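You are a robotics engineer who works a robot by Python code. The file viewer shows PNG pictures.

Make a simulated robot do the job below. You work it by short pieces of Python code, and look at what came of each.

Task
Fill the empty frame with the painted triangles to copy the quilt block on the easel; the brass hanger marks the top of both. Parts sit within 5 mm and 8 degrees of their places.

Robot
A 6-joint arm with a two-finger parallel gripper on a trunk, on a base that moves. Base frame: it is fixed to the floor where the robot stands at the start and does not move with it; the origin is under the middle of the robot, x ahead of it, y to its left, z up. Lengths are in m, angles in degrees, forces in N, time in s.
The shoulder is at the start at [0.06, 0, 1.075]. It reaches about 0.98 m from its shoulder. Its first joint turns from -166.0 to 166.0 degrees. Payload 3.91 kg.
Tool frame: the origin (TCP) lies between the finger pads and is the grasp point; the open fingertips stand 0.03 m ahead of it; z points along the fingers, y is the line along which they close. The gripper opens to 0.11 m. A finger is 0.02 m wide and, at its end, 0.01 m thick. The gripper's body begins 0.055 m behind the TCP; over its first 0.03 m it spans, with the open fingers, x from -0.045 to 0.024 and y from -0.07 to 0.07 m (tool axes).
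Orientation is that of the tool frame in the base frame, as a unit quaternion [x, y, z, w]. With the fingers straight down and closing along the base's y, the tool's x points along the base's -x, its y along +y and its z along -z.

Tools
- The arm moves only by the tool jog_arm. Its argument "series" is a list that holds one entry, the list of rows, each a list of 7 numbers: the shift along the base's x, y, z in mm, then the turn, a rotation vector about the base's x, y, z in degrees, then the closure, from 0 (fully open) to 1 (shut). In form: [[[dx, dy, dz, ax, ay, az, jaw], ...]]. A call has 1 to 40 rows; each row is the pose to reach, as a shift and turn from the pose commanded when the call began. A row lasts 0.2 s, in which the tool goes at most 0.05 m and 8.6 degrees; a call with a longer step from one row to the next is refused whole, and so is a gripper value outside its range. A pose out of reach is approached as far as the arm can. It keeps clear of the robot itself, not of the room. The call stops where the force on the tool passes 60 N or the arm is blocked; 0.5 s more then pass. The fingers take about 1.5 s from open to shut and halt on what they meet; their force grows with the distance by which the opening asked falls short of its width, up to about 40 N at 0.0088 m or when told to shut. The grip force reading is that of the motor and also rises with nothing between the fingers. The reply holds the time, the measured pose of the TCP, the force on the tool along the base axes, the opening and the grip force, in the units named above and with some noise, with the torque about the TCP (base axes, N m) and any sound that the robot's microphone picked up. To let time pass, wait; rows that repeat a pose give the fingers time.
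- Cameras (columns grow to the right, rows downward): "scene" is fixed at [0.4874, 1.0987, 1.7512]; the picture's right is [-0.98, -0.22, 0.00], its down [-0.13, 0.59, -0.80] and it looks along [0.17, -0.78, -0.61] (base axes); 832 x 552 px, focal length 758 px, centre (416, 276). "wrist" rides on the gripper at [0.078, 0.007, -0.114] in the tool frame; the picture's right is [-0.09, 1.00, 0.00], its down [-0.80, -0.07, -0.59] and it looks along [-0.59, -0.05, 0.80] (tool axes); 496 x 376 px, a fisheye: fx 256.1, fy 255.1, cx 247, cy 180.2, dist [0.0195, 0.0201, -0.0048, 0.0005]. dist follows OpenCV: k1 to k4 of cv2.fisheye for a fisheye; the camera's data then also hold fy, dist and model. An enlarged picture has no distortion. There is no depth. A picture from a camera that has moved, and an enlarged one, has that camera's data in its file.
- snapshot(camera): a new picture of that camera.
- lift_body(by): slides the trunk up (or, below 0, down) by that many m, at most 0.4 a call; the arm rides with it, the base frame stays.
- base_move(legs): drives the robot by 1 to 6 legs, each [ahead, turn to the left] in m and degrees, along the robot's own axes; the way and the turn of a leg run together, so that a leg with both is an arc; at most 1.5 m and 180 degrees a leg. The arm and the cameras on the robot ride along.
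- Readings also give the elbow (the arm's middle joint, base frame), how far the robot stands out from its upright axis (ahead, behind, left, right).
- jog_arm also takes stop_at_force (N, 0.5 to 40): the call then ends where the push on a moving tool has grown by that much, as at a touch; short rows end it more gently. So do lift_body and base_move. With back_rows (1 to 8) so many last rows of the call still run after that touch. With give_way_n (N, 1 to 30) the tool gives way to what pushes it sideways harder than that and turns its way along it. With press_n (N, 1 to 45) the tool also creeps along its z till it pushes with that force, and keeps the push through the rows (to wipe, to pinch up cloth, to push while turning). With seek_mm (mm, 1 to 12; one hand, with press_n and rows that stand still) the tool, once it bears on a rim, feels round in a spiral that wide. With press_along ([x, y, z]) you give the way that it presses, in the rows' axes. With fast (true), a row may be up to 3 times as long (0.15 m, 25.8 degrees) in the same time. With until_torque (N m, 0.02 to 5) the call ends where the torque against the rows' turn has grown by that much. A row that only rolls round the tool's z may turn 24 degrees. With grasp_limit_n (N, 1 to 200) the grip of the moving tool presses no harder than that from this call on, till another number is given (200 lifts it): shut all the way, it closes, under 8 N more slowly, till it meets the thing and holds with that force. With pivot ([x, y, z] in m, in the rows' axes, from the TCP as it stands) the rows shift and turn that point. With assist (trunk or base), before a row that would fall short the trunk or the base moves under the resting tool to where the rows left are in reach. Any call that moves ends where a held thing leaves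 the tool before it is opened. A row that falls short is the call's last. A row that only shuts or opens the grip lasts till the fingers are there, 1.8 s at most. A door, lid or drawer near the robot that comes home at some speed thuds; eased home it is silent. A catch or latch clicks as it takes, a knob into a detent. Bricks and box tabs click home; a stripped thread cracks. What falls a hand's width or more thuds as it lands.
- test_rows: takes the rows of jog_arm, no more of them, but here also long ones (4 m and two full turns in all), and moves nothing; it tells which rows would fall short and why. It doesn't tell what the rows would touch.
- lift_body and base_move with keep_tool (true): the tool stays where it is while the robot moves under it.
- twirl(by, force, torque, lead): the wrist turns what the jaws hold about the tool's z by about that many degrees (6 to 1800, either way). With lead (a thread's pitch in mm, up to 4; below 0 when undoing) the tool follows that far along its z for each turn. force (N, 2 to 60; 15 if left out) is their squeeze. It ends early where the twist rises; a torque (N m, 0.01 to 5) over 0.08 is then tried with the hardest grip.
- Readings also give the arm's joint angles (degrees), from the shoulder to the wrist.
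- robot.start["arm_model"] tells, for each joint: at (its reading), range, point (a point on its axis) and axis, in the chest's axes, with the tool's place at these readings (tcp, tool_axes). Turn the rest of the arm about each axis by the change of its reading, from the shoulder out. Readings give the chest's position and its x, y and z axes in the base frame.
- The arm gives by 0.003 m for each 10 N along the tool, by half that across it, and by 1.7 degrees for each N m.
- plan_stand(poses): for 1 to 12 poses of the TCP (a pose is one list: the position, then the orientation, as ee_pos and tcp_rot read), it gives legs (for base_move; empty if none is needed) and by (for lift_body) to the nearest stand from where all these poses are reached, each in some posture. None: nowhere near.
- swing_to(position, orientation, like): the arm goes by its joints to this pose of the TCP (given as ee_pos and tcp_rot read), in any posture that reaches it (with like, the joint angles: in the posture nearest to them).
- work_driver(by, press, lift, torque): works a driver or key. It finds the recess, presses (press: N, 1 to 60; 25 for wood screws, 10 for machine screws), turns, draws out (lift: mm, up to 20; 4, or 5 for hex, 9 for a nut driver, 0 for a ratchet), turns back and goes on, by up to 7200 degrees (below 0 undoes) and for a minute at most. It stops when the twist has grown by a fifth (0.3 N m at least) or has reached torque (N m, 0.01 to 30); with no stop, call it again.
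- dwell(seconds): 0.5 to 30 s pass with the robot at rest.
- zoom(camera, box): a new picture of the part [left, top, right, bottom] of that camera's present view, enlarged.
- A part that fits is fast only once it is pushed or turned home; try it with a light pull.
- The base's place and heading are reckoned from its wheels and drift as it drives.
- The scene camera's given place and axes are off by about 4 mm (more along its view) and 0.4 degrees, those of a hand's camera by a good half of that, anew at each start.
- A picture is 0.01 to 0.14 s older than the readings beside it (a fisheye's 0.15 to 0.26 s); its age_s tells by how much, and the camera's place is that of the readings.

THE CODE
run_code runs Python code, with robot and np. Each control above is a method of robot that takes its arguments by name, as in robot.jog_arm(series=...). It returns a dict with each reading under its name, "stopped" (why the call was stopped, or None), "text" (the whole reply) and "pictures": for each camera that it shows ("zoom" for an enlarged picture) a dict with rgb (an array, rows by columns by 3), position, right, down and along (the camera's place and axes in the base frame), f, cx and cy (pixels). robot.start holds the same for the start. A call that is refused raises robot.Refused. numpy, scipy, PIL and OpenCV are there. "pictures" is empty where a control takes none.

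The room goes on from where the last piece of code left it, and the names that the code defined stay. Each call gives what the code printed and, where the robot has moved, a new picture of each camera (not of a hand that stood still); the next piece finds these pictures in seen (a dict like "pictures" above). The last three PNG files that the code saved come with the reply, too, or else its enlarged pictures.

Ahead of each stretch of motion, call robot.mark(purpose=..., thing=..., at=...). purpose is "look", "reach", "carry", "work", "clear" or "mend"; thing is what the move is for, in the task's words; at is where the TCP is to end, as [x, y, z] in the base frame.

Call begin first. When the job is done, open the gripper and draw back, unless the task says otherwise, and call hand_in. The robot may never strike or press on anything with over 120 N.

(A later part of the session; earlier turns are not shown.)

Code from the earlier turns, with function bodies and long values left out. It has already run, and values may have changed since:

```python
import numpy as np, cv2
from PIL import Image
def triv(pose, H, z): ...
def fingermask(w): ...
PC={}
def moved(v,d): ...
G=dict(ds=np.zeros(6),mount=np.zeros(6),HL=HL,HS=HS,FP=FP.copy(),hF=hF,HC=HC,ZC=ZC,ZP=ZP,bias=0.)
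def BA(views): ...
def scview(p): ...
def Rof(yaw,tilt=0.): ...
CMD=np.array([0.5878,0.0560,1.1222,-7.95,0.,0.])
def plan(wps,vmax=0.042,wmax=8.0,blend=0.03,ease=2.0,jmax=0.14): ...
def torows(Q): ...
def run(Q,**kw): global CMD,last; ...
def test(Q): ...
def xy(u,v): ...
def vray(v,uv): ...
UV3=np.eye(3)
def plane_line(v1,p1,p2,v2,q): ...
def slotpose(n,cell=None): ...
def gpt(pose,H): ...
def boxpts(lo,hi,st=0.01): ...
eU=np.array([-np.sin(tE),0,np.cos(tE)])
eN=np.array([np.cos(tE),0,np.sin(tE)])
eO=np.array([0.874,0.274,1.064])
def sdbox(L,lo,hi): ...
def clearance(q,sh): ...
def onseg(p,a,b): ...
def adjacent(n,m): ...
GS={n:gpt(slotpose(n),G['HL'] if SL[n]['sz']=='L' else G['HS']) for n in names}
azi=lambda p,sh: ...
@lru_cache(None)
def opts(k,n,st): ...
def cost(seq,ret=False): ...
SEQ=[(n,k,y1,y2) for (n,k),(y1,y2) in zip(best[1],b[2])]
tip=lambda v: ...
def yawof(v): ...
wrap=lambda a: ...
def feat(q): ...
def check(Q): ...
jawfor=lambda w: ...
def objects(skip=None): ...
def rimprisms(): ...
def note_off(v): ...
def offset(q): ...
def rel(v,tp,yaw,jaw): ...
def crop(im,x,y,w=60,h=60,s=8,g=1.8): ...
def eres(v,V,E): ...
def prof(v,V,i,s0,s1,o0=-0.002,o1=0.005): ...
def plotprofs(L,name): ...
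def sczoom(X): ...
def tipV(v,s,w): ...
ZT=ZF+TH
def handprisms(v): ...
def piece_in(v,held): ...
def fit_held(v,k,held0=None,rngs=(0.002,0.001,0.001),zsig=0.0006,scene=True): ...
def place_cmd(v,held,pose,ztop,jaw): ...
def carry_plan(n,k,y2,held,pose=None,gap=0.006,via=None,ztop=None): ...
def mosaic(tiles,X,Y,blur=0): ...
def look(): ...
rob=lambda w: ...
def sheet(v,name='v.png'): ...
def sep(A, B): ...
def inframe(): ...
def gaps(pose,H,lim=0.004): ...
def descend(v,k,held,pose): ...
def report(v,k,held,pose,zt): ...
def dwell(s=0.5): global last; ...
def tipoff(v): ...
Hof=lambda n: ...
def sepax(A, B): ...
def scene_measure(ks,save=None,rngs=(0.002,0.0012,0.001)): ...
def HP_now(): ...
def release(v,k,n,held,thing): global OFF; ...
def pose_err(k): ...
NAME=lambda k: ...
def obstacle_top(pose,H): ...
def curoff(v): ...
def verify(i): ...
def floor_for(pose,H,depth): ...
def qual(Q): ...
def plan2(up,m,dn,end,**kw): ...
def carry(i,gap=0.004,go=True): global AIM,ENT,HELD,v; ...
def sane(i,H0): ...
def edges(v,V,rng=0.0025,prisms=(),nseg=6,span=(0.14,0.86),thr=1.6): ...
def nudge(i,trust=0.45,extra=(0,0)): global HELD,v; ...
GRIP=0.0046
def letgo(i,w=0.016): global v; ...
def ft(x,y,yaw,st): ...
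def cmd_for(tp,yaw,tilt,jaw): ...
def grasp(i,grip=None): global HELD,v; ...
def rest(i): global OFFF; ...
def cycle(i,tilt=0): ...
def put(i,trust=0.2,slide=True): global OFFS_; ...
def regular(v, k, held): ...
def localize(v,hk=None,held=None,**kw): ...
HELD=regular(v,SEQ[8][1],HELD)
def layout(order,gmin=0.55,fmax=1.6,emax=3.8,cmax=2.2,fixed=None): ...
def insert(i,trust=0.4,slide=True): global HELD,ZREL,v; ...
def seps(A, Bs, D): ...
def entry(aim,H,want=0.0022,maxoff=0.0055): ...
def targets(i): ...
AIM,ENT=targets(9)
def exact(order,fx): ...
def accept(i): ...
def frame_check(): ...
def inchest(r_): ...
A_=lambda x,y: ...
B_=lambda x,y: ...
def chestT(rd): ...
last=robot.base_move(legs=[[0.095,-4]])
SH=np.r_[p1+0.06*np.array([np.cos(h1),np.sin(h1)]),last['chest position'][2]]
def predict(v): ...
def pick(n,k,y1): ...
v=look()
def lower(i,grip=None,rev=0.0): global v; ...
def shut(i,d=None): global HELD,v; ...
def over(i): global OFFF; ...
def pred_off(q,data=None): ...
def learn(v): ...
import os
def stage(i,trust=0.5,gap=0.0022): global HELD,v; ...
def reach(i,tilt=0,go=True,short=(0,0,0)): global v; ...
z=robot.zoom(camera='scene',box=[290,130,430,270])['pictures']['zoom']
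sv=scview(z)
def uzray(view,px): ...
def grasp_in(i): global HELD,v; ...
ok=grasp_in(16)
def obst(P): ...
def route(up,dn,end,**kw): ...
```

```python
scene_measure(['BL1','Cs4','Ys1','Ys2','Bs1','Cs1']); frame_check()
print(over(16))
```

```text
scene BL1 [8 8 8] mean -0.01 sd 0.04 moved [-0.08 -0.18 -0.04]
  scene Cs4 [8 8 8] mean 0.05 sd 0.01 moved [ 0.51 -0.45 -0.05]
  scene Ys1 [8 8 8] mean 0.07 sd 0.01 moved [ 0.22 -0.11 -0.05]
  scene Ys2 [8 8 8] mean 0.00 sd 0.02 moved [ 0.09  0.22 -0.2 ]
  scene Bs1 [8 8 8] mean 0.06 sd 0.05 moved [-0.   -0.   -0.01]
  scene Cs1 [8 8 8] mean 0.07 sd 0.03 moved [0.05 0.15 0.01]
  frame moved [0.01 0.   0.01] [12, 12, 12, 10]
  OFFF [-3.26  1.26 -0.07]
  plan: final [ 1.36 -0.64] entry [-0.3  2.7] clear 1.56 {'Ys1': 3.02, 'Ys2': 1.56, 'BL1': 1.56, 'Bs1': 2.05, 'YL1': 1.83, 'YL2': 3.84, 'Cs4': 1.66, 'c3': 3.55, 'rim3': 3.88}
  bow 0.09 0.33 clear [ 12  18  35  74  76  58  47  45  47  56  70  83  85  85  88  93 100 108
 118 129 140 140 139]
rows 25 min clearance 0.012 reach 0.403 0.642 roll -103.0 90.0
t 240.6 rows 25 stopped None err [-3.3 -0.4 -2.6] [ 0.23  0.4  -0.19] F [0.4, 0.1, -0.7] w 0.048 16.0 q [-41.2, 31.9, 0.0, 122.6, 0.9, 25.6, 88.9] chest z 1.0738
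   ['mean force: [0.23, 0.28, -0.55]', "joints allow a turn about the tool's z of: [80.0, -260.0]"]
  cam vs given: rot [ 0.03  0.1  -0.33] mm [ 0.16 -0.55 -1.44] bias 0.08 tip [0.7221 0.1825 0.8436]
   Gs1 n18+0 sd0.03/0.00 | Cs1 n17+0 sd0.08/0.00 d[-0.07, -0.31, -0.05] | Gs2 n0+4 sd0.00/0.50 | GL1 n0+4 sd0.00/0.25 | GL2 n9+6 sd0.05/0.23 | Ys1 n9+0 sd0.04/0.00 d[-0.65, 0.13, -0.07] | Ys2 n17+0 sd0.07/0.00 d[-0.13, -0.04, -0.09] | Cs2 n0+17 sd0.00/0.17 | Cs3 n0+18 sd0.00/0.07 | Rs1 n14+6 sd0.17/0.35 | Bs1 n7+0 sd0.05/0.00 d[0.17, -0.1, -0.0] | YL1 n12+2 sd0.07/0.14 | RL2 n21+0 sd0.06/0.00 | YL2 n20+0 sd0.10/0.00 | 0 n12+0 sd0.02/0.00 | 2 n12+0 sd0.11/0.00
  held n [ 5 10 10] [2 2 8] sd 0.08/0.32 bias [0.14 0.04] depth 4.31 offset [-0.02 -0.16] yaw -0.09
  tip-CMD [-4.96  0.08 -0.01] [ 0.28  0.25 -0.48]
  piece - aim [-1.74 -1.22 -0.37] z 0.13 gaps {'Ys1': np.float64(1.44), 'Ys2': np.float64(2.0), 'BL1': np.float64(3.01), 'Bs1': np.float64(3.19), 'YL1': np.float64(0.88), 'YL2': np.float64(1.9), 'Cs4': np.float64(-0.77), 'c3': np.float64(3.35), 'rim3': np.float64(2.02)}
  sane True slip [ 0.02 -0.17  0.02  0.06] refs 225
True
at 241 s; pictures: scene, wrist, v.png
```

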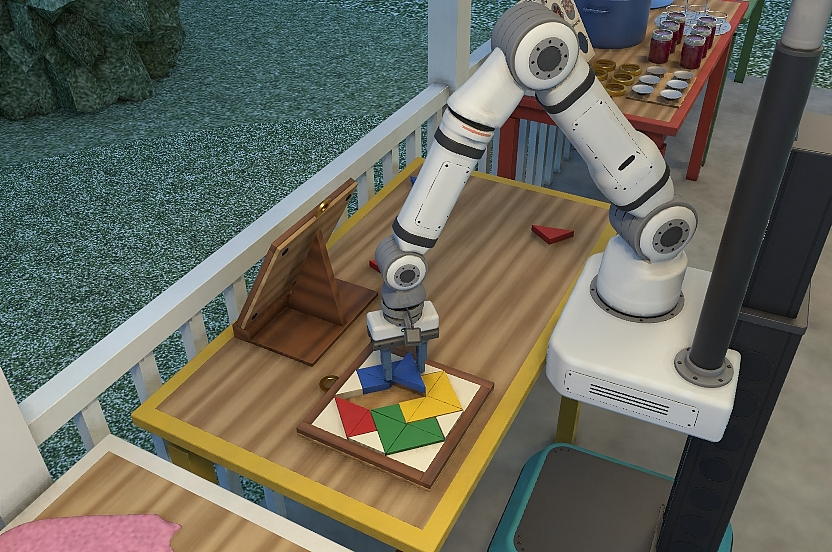

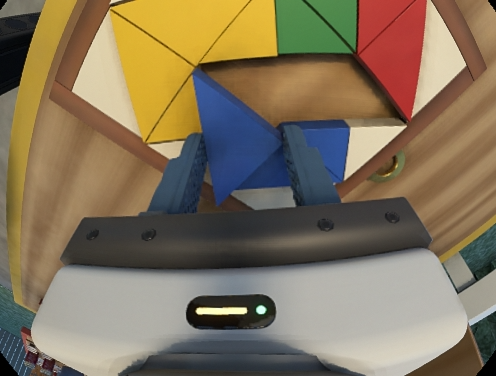

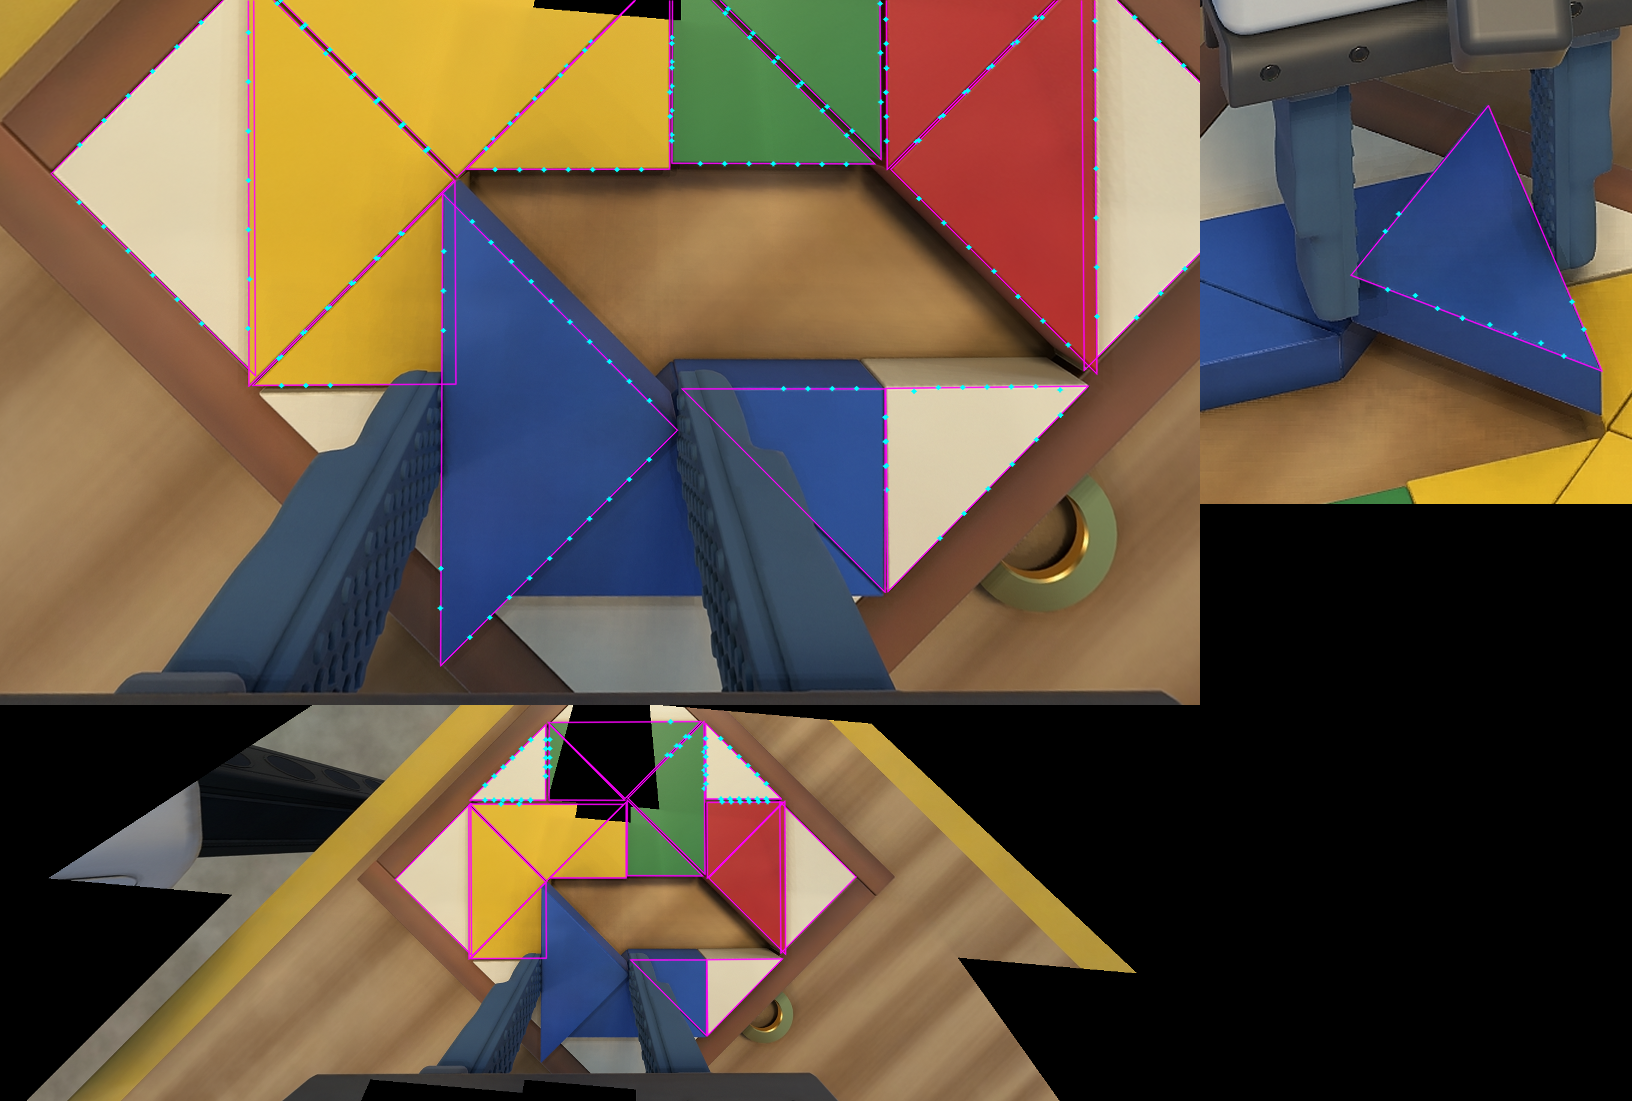

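```python
learn(v); e=stage(16,trust=0.45); print(pred_off(CMD)*1000)
g=gaps(piece_in(v,HELD)[:3],PC['BL2']['H'])
if min(g.values())>0.7: st,e,cm=put(16,trust=0.5)
```

```text
stage [ 0.85  0.8  -2.95  0.37]
t 241.4 rows 3 stopped None err [-3.3  0.8 -1.8] [0.27 0.24 0.01] F [-0.7, 0.3, -0.5] w 0.048 15.7 q [-41.3, 32.4, 0.0, 122.4, 0.9, 25.3, 88.5] chest z 1.0738
   ['mean force: [0.07, -0.12, -0.09]', "joints allow a turn about the tool's z of: [80.0, -260.0]"]
  cam vs given: rot [ 0.08  0.11 -0.26] mm [ 0.61 -0.44 -1.14] bias 0.09 tip [0.7229 0.1835 0.8402]
   Gs1 n18+0 sd0.03/0.00 | Cs1 n15+0 sd0.08/0.00 | Gs2 n0+4 sd0.00/0.53 | GL1 n0+4 sd0.00/0.27 | GL2 n9+6 sd0.05/0.25 | Ys1 n9+0 sd0.03/0.00 | Ys2 n17+0 sd0.09/0.00 | Cs2 n0+18 sd0.00/0.14 | Cs3 n0+18 sd0.00/0.08 | Rs1 n14+6 sd0.10/0.53 | Bs1 n5+0 sd0.05/0.00 d[0.13, -0.08, -0.04] | YL1 n12+3 sd0.04/0.14 | RL2 n21+0 sd0.05/0.00 | YL2 n21+0 sd0.10/0.00 | 0 n12+0 sd0.01/0.00 | 2 n12+0 sd0.07/0.00
  held n [ 5 10 10] [2 2 8] sd 0.09/0.22 bias [0.11 0.05] depth 4.28 offset [ 0.03 -0.16] yaw -0.10
  tip-CMD [-5.    0.26 -0.44] [ 0.26  0.24 -0.33]
  piece - aim [-0.8  -0.47  0.15] z -0.47 gaps {'Ys1': np.float64(2.56), 'Ys2': np.float64(1.72), 'BL1': np.float64(2.11), 'Bs1': np.float64(2.79), 'YL1': np.float64(1.38), 'YL2': np.float64(2.67), 'Cs4': np.float64(0.85), 'c3': np.float64(3.53), 'rim3': np.float64(3.3)}
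[-3.64875701  0.99697162 -0.03095449]
  expected [-3.65  1.   -0.03]
  drop 5.5 move [  0.15   0.05 -11.45  -0.15]
t 243.4 rows 9 stopped None err [-1.8  1.2 -3.3] [0.39 0.44 0.26] F [-2.2, 0.9, 0.3] w 0.048 15.3 q [-40.9, 34.2, 0.0, 122.0, 1.2, 24.0, 87.6] chest z 1.0737
   ['mean force: [-2.29, 1.72, 0.1]', "joints allow a turn about the tool's z of: [80.0, -260.0]"]
  cam vs given: rot [ 0.17  0.17 -0.14] mm [ 0.37  0.13 -2.36] bias 0.08 tip [0.7249 0.1821 0.8282]
   Gs1 n17+0 sd0.03/0.00 | Cs1 n15+0 sd0.07/0.00 | Gs2 n0+6 sd0.00/0.35 | GL1 n0+3 sd0.00/0.34 | GL2 n7+8 sd0.06/0.22 | Ys1 n9+0 sd0.14/0.00 d[0.18, -0.04, 0.01] | Ys2 n17+0 sd0.11/0.00 | Cs2 n0+18 sd0.00/0.09 | BL1 n3+0 sd0.06/0.00 d[0.12, -0.2, 0.27] | Cs3 n0+18 sd0.00/0.05 | Rs1 n13+6 sd0.08/0.60 | Bs1 n5+0 sd0.07/0.00 d[0.21, -0.18, -0.11] | YL1 n11+3 sd0.05/0.05 | RL2 n20+0 sd0.05/0.00 | YL2 n20+0 sd0.06/0.00 | 0 n12+0 sd0.02/0.00 | 2 n12+0 sd0.06/0.00
  held n [ 5 10 10] [2 2 8] sd 0.09/0.17 bias [0.09 0.05] depth 4.20 offset [ 0.05 -0.1 ] yaw -0.10
  tip-CMD [-3.49  1.48 -0.97] [ 0.35  0.35 -0.05]
  piece - aim [0.93 0.74 0.29] z -0.81 gaps {'Ys1': np.float64(3.33), 'BL1': np.float64(-0.32), 'Bs1': np.float64(0.94), 'YL1': np.float64(3.74), 'YL2': np.float64(3.63), 'Cs4': np.float64(1.96), 'c3': np.float64(1.23), 'rim3': np.float64(2.48)}
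  later clearances sideLR 1.52 midR 1.74 midB 1.44 | squeezed []
at 243 s; pictures: scene, wrist, v.png
```

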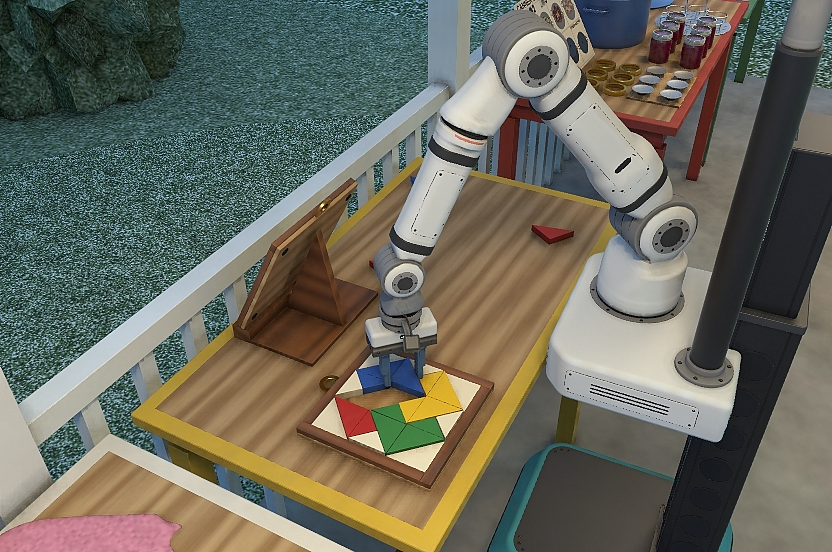

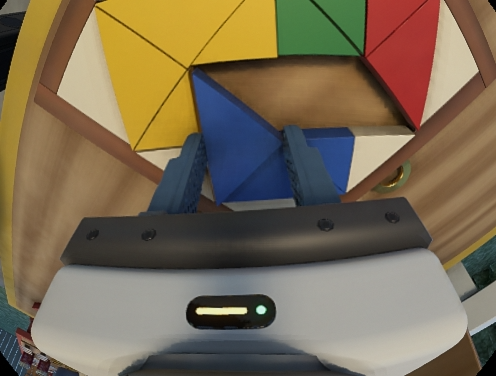

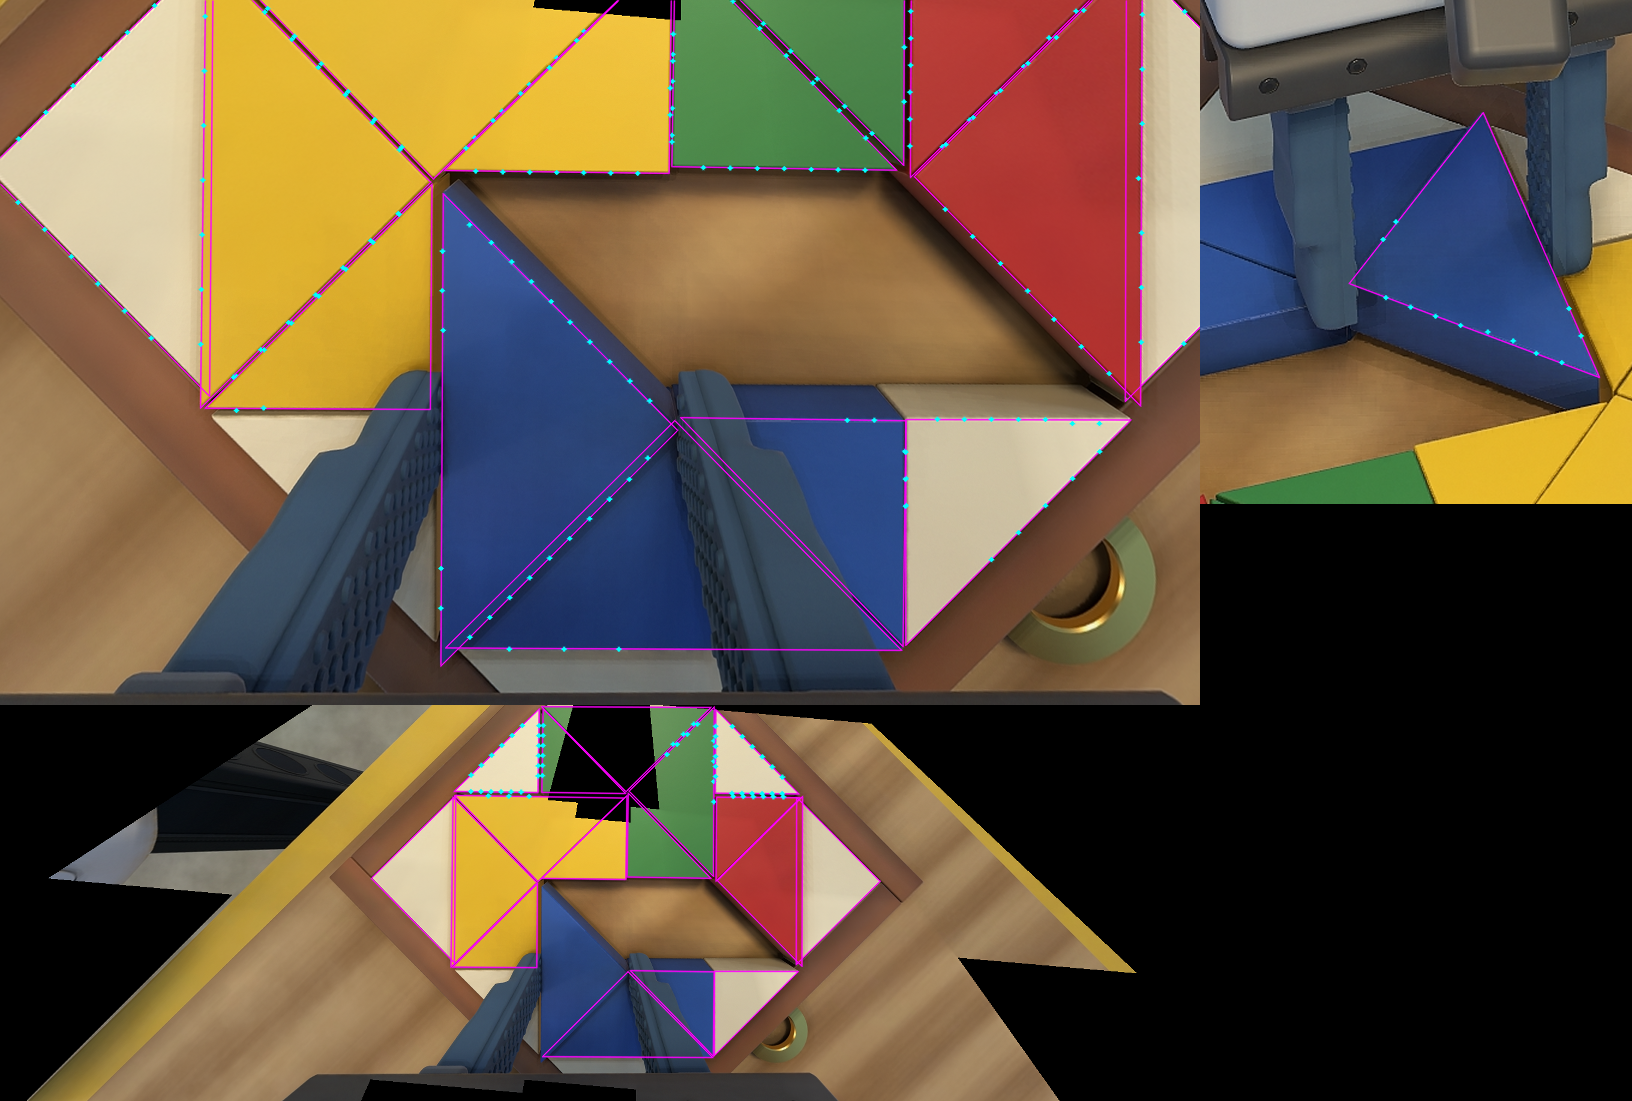

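```python
x=piece_in(v,HELD); fx=[B for B,_ in inframe().values()]; H=PC['BL2']['H']; sp=slotpose('sideLB')
print('now uv',((x[:2]-sp[:2])@UV3[:2,:2]*1000).round(2),'aim uv',((AIM[:2]-sp[:2])@UV3[:2,:2]*1000).round(2))
for du,dv in((1.5,-0.3),(1.5,-0.8),(1.8,-1.0),(1.0,-0.3),(1.5,-1.3)):
    p=sp.copy(); p[:2]+=UV3[:2,:2]@np.array([du,dv])/1000
    c,X=exact(['sideLR','midR','midB'],fx+[triv(p,H,0)[:,:2]]); print(du,dv,c.round(2),{a:float(b) for a,b in gaps(p,H).items() if b<2})
```

```text
now uv [2.18 0.7 ] aim uv [ 1.48 -0.26]
1.5 -0.3 [2.03 2.07 1.86] {'BL1': 0.53, 'Cs4': 0.54, 'c3': 1.01, 'rim3': 1.31}
1.5 -0.8 [2.06 2.15 2.1 ] {'BL1': 0.53, 'Cs4': 0.19, 'c3': 0.66, 'rim3': 0.81}
1.8 -1.0 [2.05 2.2  2.18] {'BL1': 0.23, 'Cs4': 0.26, 'c3': 0.3, 'rim3': 0.61}
1.0 -0.3 [2.03 2.07 1.86] {'BL1': 1.03, 'Cs4': 0.19, 'c3': 1.36, 'rim3': 1.31}
1.5 -1.3 [2.07 2.31 2.28] {'Ys1': 1.68, 'BL1': 0.53, 'Cs4': -0.16, 'c3': 0.3, 'rim3': 0.31}
at 243 s; pictures: none, as the robot has not moved
```

```python
AIM=sp.copy(); AIM[:2]+=UV3[:2,:2]@np.array([1.35,-0.55])/1000
e=nudge(16,trust=0.7); cm=accept(16)
```

```text
nudge [-1.02 -0.94  0.41 -0.29]
t 244.2 rows 3 stopped None err [-1.6  1.2 -1.1] [ 0.04 -0.16  0.04] F [0.1, 0.1, 0.6] w 0.048 15.8 q [-41.2, 33.7, 0.0, 122.5, -0.3, 23.7, 89.7] chest z 1.0737
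   ['mean force: [-1.12, 0.64, -0.64]', "joints allow a turn about the tool's z of: [80.0, -260.0]"]
  cam vs given: rot [ 0.05 -0.12 -0.22] mm [ 0.45 -0.74 -0.82] bias 0.07 tip [0.7243 0.1808 0.83  ]
   Gs1 n16+0 sd0.04/0.00 | Cs1 n16+0 sd0.07/0.00 | Gs2 n0+6 sd0.00/0.37 | GL1 n0+3 sd0.00/0.34 | GL2 n7+8 sd0.05/0.21 | Ys1 n9+0 sd0.29/0.00 | Ys2 n15+0 sd0.05/0.00 | Cs2 n0+18 sd0.00/0.08 | BL1 n3+0 sd0.06/0.00 d[0.13, -0.22, 0.27] | Cs3 n0+18 sd0.00/0.07 d[0.02, 0.12, 0.02] | Rs1 n12+6 sd0.07/0.63 | Bs1 n5+0 sd0.07/0.00 d[0.19, -0.19, -0.1] | YL1 n11+3 sd0.06/0.06 | RL2 n20+0 sd0.07/0.00 | YL2 n20+0 sd0.09/0.00 | 0 n12+0 sd0.03/0.00 | 2 n12+0 sd0.03/0.00
  held n [ 5 10 10] [2 2 8] sd 0.03/0.08 bias [0.13 0.06] depth 4.05 offset [ 0.09 -0.04] yaw -0.13
  tip-CMD [-3.11  1.2   0.43] [ 0.07 -0.2  -0.23]
  piece - aim [ 0.43 -0.09 -0.19] z 0.83 gaps {'Ys1': np.float64(2.42), 'BL1': np.float64(0.34), 'Bs1': np.float64(2.45), 'YL1': np.float64(3.66), 'YL2': np.float64(3.56), 'Cs4': np.float64(0.43), 'c3': np.float64(0.64), 'rim3': np.float64(0.97)}
  later clearances sideLR 2.05 midR 2.15 midB 1.93 | squeezed []
at 244 s; pictures: scene, wrist, v.png
```

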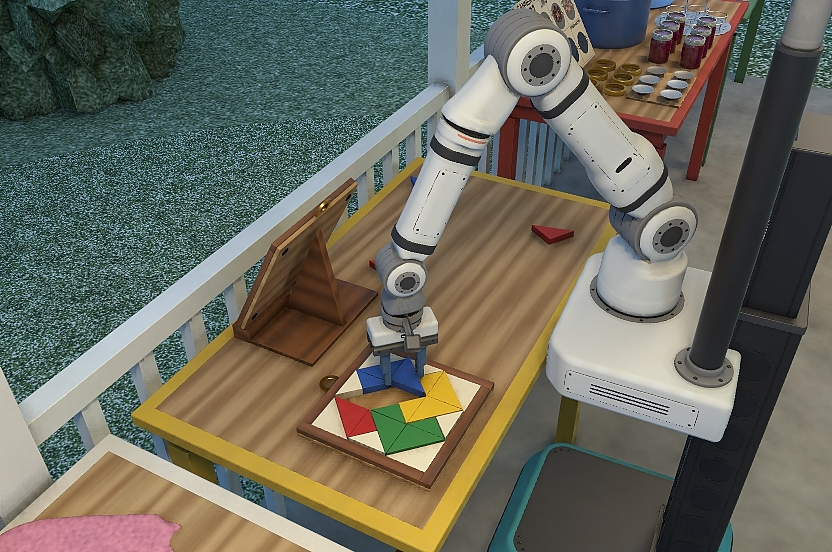

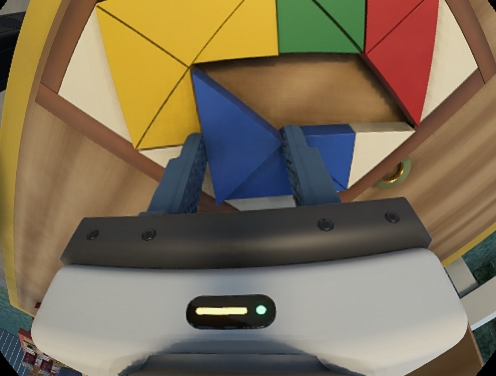

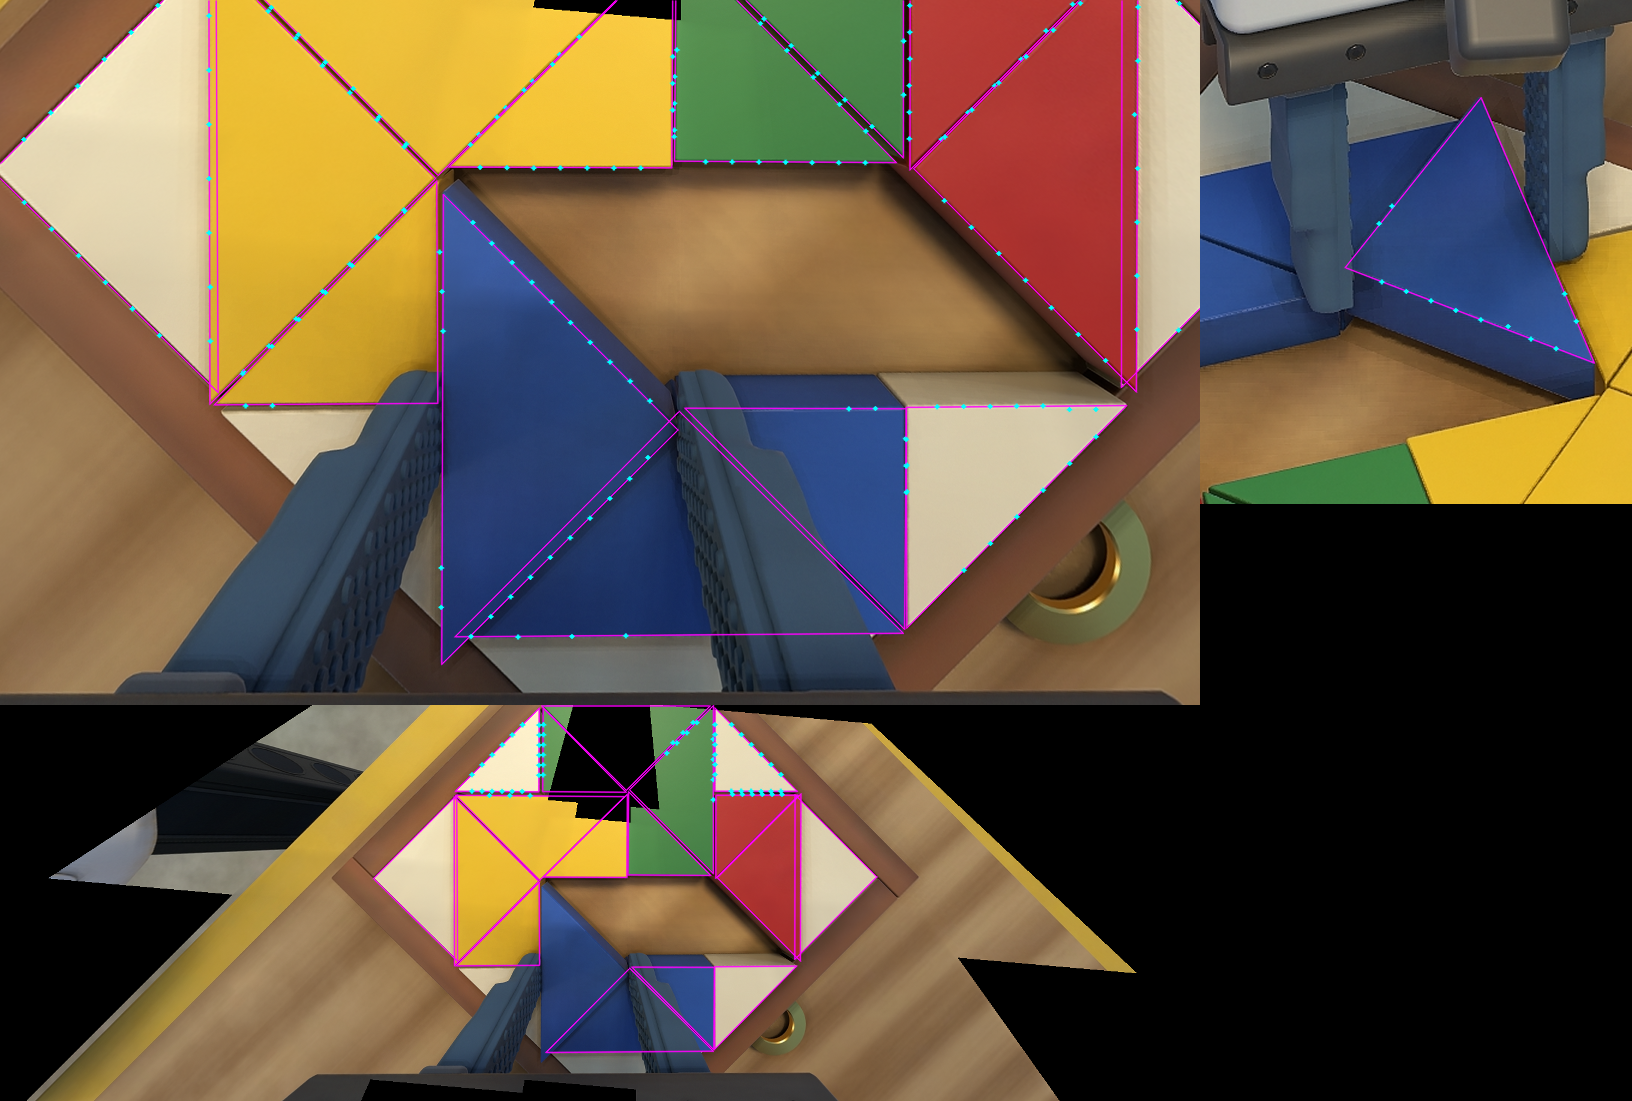

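```python
learn(v); letgo(16); os.rename('r.png','r16.png')
ok=reach(17); print(ok)
if ok: verify(16); scene_measure(['BL1','Cs4','Bs1','Cs1','RL2','Gs1','Rs1','Ys2']); frame_check()
z=sczoom(np.r_[G['FP'][:2],ZT]); Image.fromarray(z['img'].astype(np.uint8)).save('s.png')
```

```text
t 245.0 rows 1 stopped None err [-1.5  1.2 -1.3] [ 0.04 -0.16  0.04] F [0.3, -0.1, -0.3] w 0.0632 0.1 q [-41.2, 33.8, 0.0, 122.5, -0.3, 23.7, 89.7] chest z 1.0738
   ['mean force: [-0.15, 0.22, 0.07]', "joints allow a turn about the tool's z of: [80.0, -260.0]"]
  cam vs given: rot [ 0.04 -0.1  -0.25] mm [ 0.56 -0.7  -0.93] bias 0.10 tip [0.7244 0.1808 0.8297]
   Gs1 n16+0 sd0.03/0.00 | Cs1 n12+0 sd0.02/0.00 | Gs2 n0+6 sd0.00/0.25 | GL1 n0+3 sd0.00/0.37 | GL2 n7+8 sd0.13/0.18 | Ys1 n14+0 sd0.06/0.00 | Ys2 n15+0 sd0.09/0.00 | Cs2 n0+18 sd0.00/0.05 | BL1 n11+0 sd0.03/0.00 d[0.15, 0.16, 0.51] | Cs3 n0+18 sd0.00/0.06 | Rs1 n12+6 sd0.05/0.66 | YL1 n11+3 sd0.07/0.05 | RL2 n20+0 sd0.06/0.00 | BL2 n21+0 sd0.11/0.00 d[0.14, 0.39, 0.76] | YL2 n20+0 sd0.08/0.00 | Cs4 n8+0 sd0.01/0.00 d[-0.52, 0.21, 0.1] | 0 n12+0 sd0.03/0.00 | 2 n12+0 sd0.05/0.00
  in tool axes: hand moved [0.06 0.09] piece moved [-0.27  0.31] turned 0.76
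t 245.9 rows 2 stopped None err [-1.6  1.  -2.1] [ 0.04 -0.16  0.04] F [-0.4, 0.4, -0.8] w 0.0632 0.1 q [-41.2, 31.3, 0.0, 122.5, -0.2, 26.1, 89.7] chest z 1.0737
   ["joints allow a turn about the tool's z of: [80.0, -260.0]"]
  bow -0.06 0.5 clear [140 132 115 101  95 100 119 139 149 169 196 229 265 303 343 383 392 391]
rows 19 min clearance 0.095 reach 0.329 0.436 roll -59.0 89.0
t 249.8 rows 19 stopped None err [-2.4 -0.4 -3.1] [-0.   -0.11 -0.09] F [0.6, 0.3, -0.1] w 0.0632 0.1 q [50.4, 28.4, 0.0, 135.9, 0.3, 15.7, -59.3] chest z 1.0738
   ["joints allow a turn about the tool's z of: [230.0, -110.0]"]
  cam vs given: rot [-0.03 -0.09  0.  ] mm [ 1.66 -0.43  0.26] bias 0.09 tip [ 0.51   -0.3491  0.8309]
   RL1 n21+0 sd0.08/0.00 d[-0.18, 0.05, 0.1]
  tip-CMD [-3.68  1.75  1.7 ] [ 0.04 -0.05 -0.12]
  to grasp [  0.47   0.71 -17.84]
True
  scene BL2 [8 8 8] mean 0.05 sd 0.02 moved [0.05 0.27 0.21]
   sideLB drop 6.3 shift to apex, along [0.5  0.47] off nominal [ 1.78 -0.33  0.78] {'Ys1': 2.19, 'BL1': 0.17, 'Bs1': 1.21, 'YL1': 3.12, 'YL2': 3.01, 'Cs4': 1.57, 'c3': 1.12, 'rim3': 2.23}
  scene BL1 [8 8 8] mean -0.05 sd 0.04 moved [ 0.32 -0.33  0.06]
  scene Cs4 [8 8 8] mean 0.03 sd 0.01 moved [-0.05 -0.02  0.01]
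  scene Bs1 [8 8 8] mean -0.04 sd 0.06 moved [ 0.26 -0.21  0.42]
  scene Cs1 [8 8 8] mean 0.06 sd 0.03 moved [0.3  0.55 0.19]
  scene RL2 [8 8 8] mean 0.01 sd 0.05 moved [0.1  0.3  0.02]
  scene Gs1 [8 8 8] mean 0.03 sd 0.01 moved [0.23 0.1  0.15]
  scene Rs1 [8 8 8] mean 0.02 sd 0.03 moved [-0.19  0.47 -0.05]
  scene Ys2 [8 8 8] mean 0.00 sd 0.02 moved [0.28 0.02 0.2 ]
  frame moved [ 0.01 -0.    0.01] [12, 12, 12, 10]
at 250 s; pictures: scene, wrist, r16.png, v.png, s.png
```

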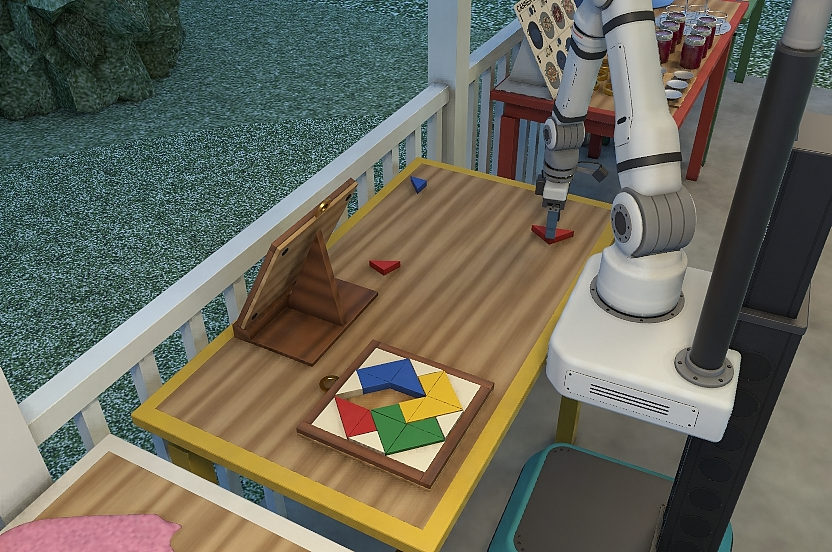

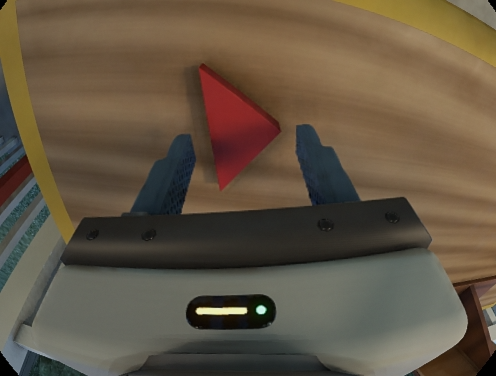

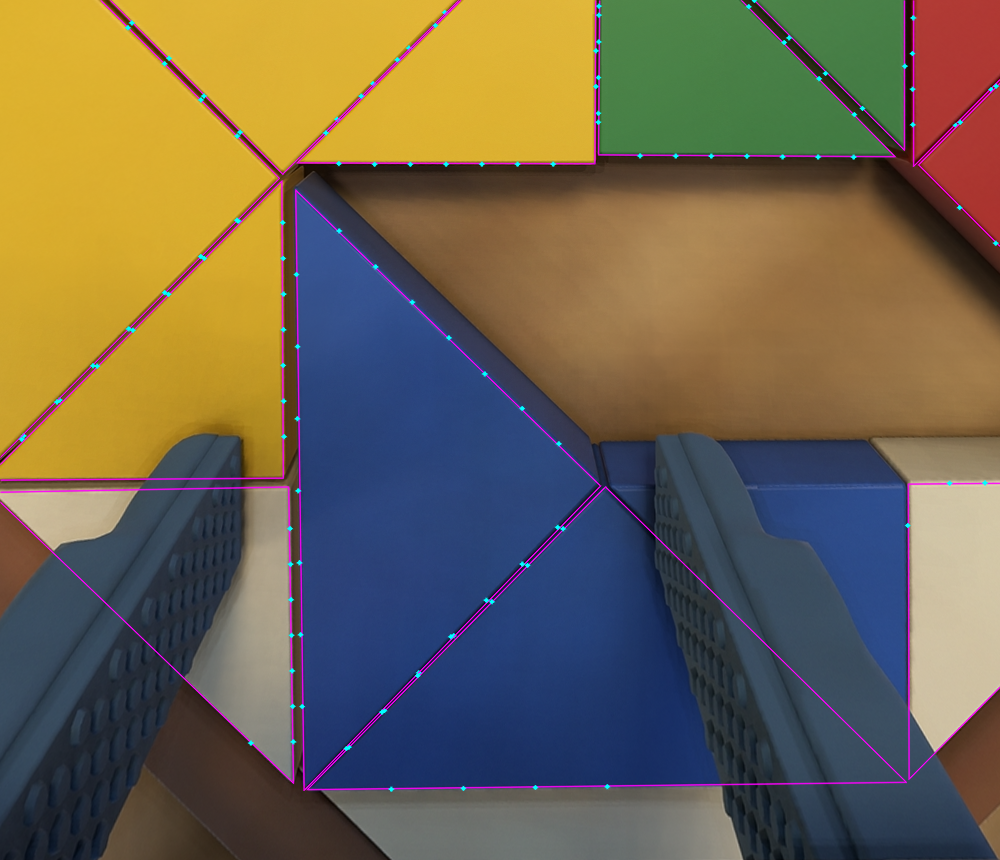

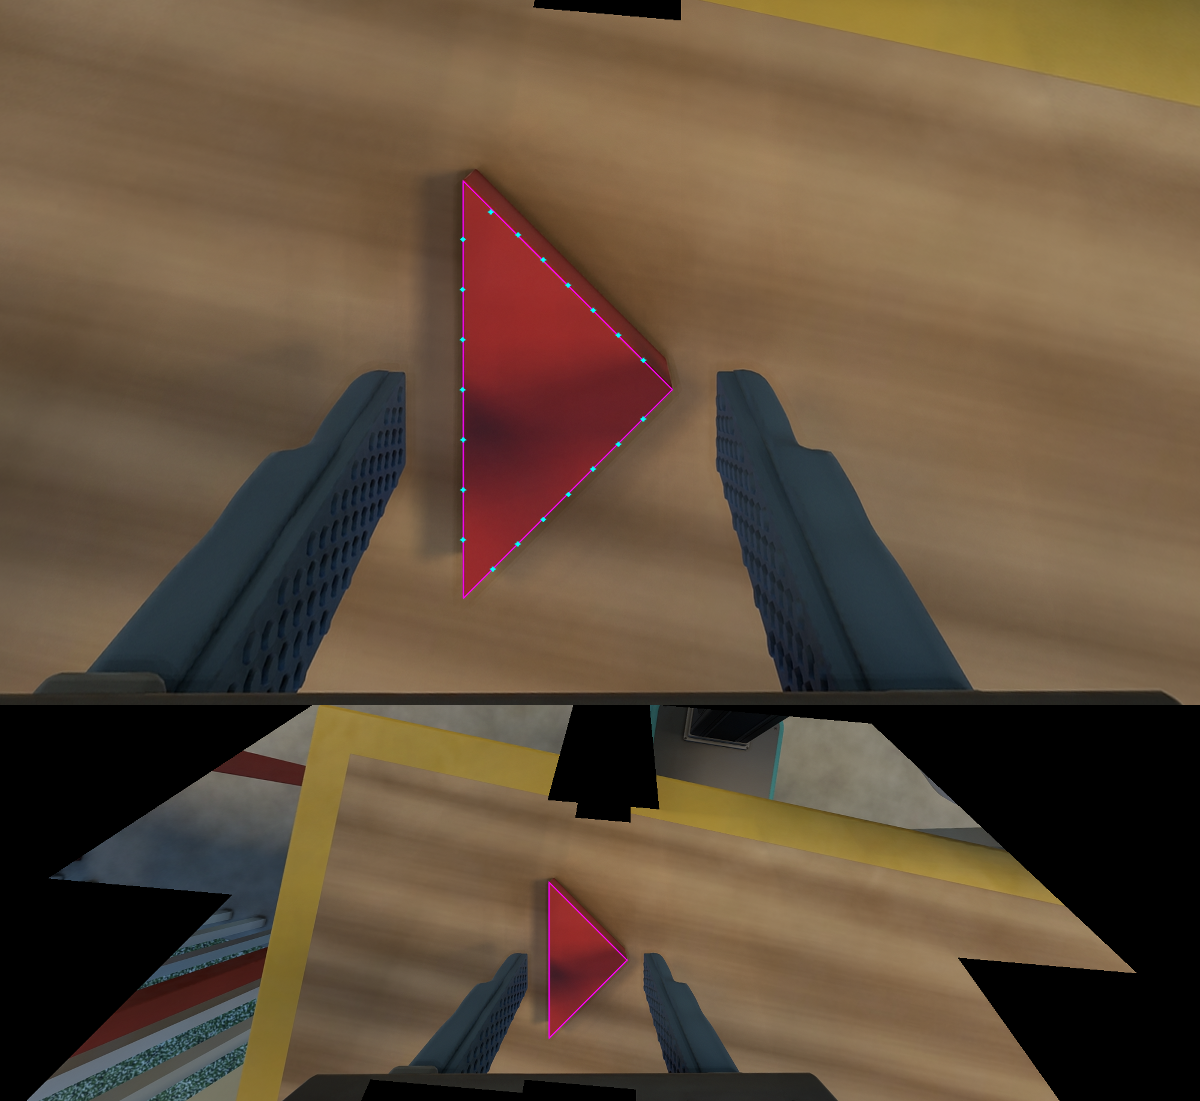

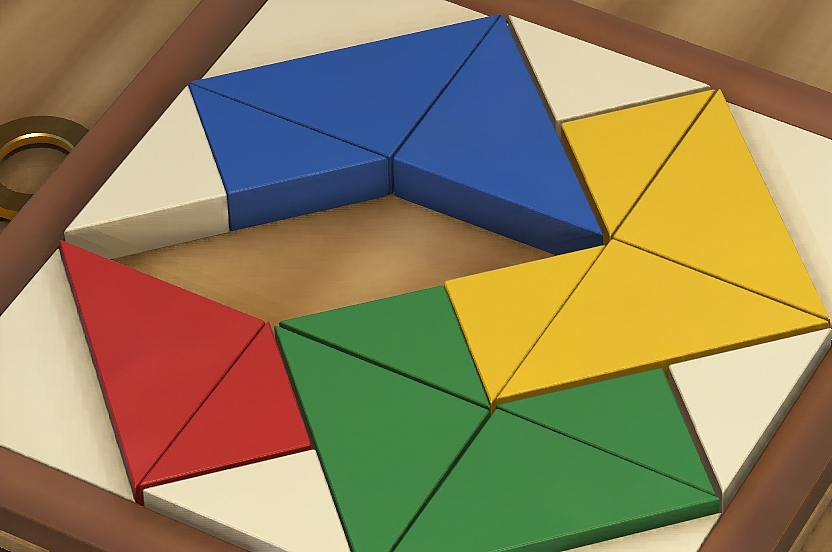

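```python
fx=[B for B,_ in inframe().values()]
for order in (['sideLR','midR','midB'],['sideLR','midB','midR']):
    c,X=exact(order,fx); print(order,c.round(2),X[:,:2].round(2).tolist())
if grasp(17): print(over(17))
```

```text
['sideLR', 'midR', 'midB'] [1.83 1.79 1.52] [[1.11, 0.06], [1.6, 0.09], [-0.0, -0.0]]
['sideLR', 'midB', 'midR'] [1.83 1.76 1.77] [[1.11, 0.06], [-0.02, -0.0], [-0.0, -0.0]]
t 251.2 rows 4 stopped None err [-1.8  1.6 -3.3] [-0.   -0.11 -0.21] F [-0.1, -0.1, -0.7] w 0.0473 15.9 q [50.2, 31.3, 0.0, 135.8, 0.2, 13.0, -59.0] chest z 1.0737
   ["joints allow a turn about the tool's z of: [230.0, -110.0]"]
  cam vs given: rot [-0.03 -0.    0.02] mm [ 1.34 -0.77 -1.3 ] bias 0.08 tip [ 0.5102 -0.3492  0.8121]
   
  held n [ 5 10 10] [4 5 6] sd 0.07/0.29 bias [0.18 0.02] depth 5.56 offset [ 0.05 -0.17] yaw 0.05
  tip-CMD [-3.56  1.33 -0.05] [ 0.07  0.04 -0.11]
  OFFF [-3.27  1.15 -0.43]
  plan: final [1.11 0.06] entry [-2.2  0.4] clear 1.82 {'Gs1': 2.18, 'Cs1': 1.99, 'GL2': 2.28, 'BL1': 3.1, 'Rs1': 1.82, 'Bs1': 2.56, 'RL2': 2.33, 'BL2': 1.84, 'c0': 3.0, 'rim0': 2.78}
  bow -0.06 0.5 clear [391 391 372 336 301 264 229 197 169 146 127 117 104  84  78  70  77 101
 116 125 125]
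rows 23 min clearance 0.07 reach 0.332 0.509 roll -59.0 3.0
t 255.9 rows 23 stopped None err [-0.7  1.  -1.4] [-0.2   0.3  -0.17] F [-0.8, -0.9, -1.0] w 0.0473 15.6 q [-44.2, 38.3, 0.0, 108.4, 0.1, 33.6, 2.7] chest z 1.0738
   ['mean force: [-0.21, 0.15, 0.14]', "joints allow a turn about the tool's z of: [170.0, -170.0]"]
  cam vs given: rot [-0.15  0.03 -0.21] mm [ 0.57 -1.28 -0.03] bias 0.05 tip [0.7744 0.2412 0.8443]
   Gs1 n21+0 sd0.08/0.00 d[-0.14, -0.11, -0.03] | Cs1 n3+0 sd0.05/0.00 | Gs2 n14+6 sd0.10/0.58 | GL1 n20+0 sd0.09/0.00 | GL2 n19+0 sd0.03/0.00 | Ys1 n0+5 sd0.00/0.10 | Ys2 n18+0 sd0.11/0.00 | Cs2 n0+18 sd0.00/0.08 | BL1 n20+0 sd0.20/0.00 d[-0.15, 0.26, -0.15] | Cs3 n17+0 sd0.04/0.00 d[0.13, 0.09, 0.14] | Rs1 n7+0 sd0.04/0.00 d[0.04, -0.12, 0.06] | Bs1 n10+0 sd0.05/0.00 d[0.09, -0.27, 0.17] | YL1 n9+6 sd0.07/0.08 | BL2 n12+3 sd0.05/0.47 d[0.15, -0.16, 0.3] | YL2 n0+4 sd0.00/0.16 | Cs4 n0+18 sd0.00/0.04 d[-0.18, 0.17, -0.04] | 1 n12+0 sd0.01/0.00 | 3 n12+0 sd0.01/0.00
  held n [ 5 10 10] [2 6 0] sd 0.11/2.08 bias [0.13 0.05] depth 5.75 offset [ 0.13 -0.18] yaw 0.14
  tip-CMD [-2.62  1.89  1.73] [-0.18  0.19 -0.39]
  piece - aim [ 0.64  0.72 -0.26] z 2.34 gaps {'Gs1': np.float64(2.87), 'Cs1': np.float64(2.08), 'GL2': np.float64(2.57), 'BL1': np.float64(3.34), 'Rs1': np.float64(0.8), 'Bs1': np.float64(3.09), 'RL2': np.float64(1.43), 'BL2': np.float64(2.8), 'c0': np.float64(2.09), 'rim0': np.float64(2.2)}
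  sane True slip [0.07 0.02 0.02 0.17] refs 254
True
at 256 s; pictures: scene, wrist, v.png
```

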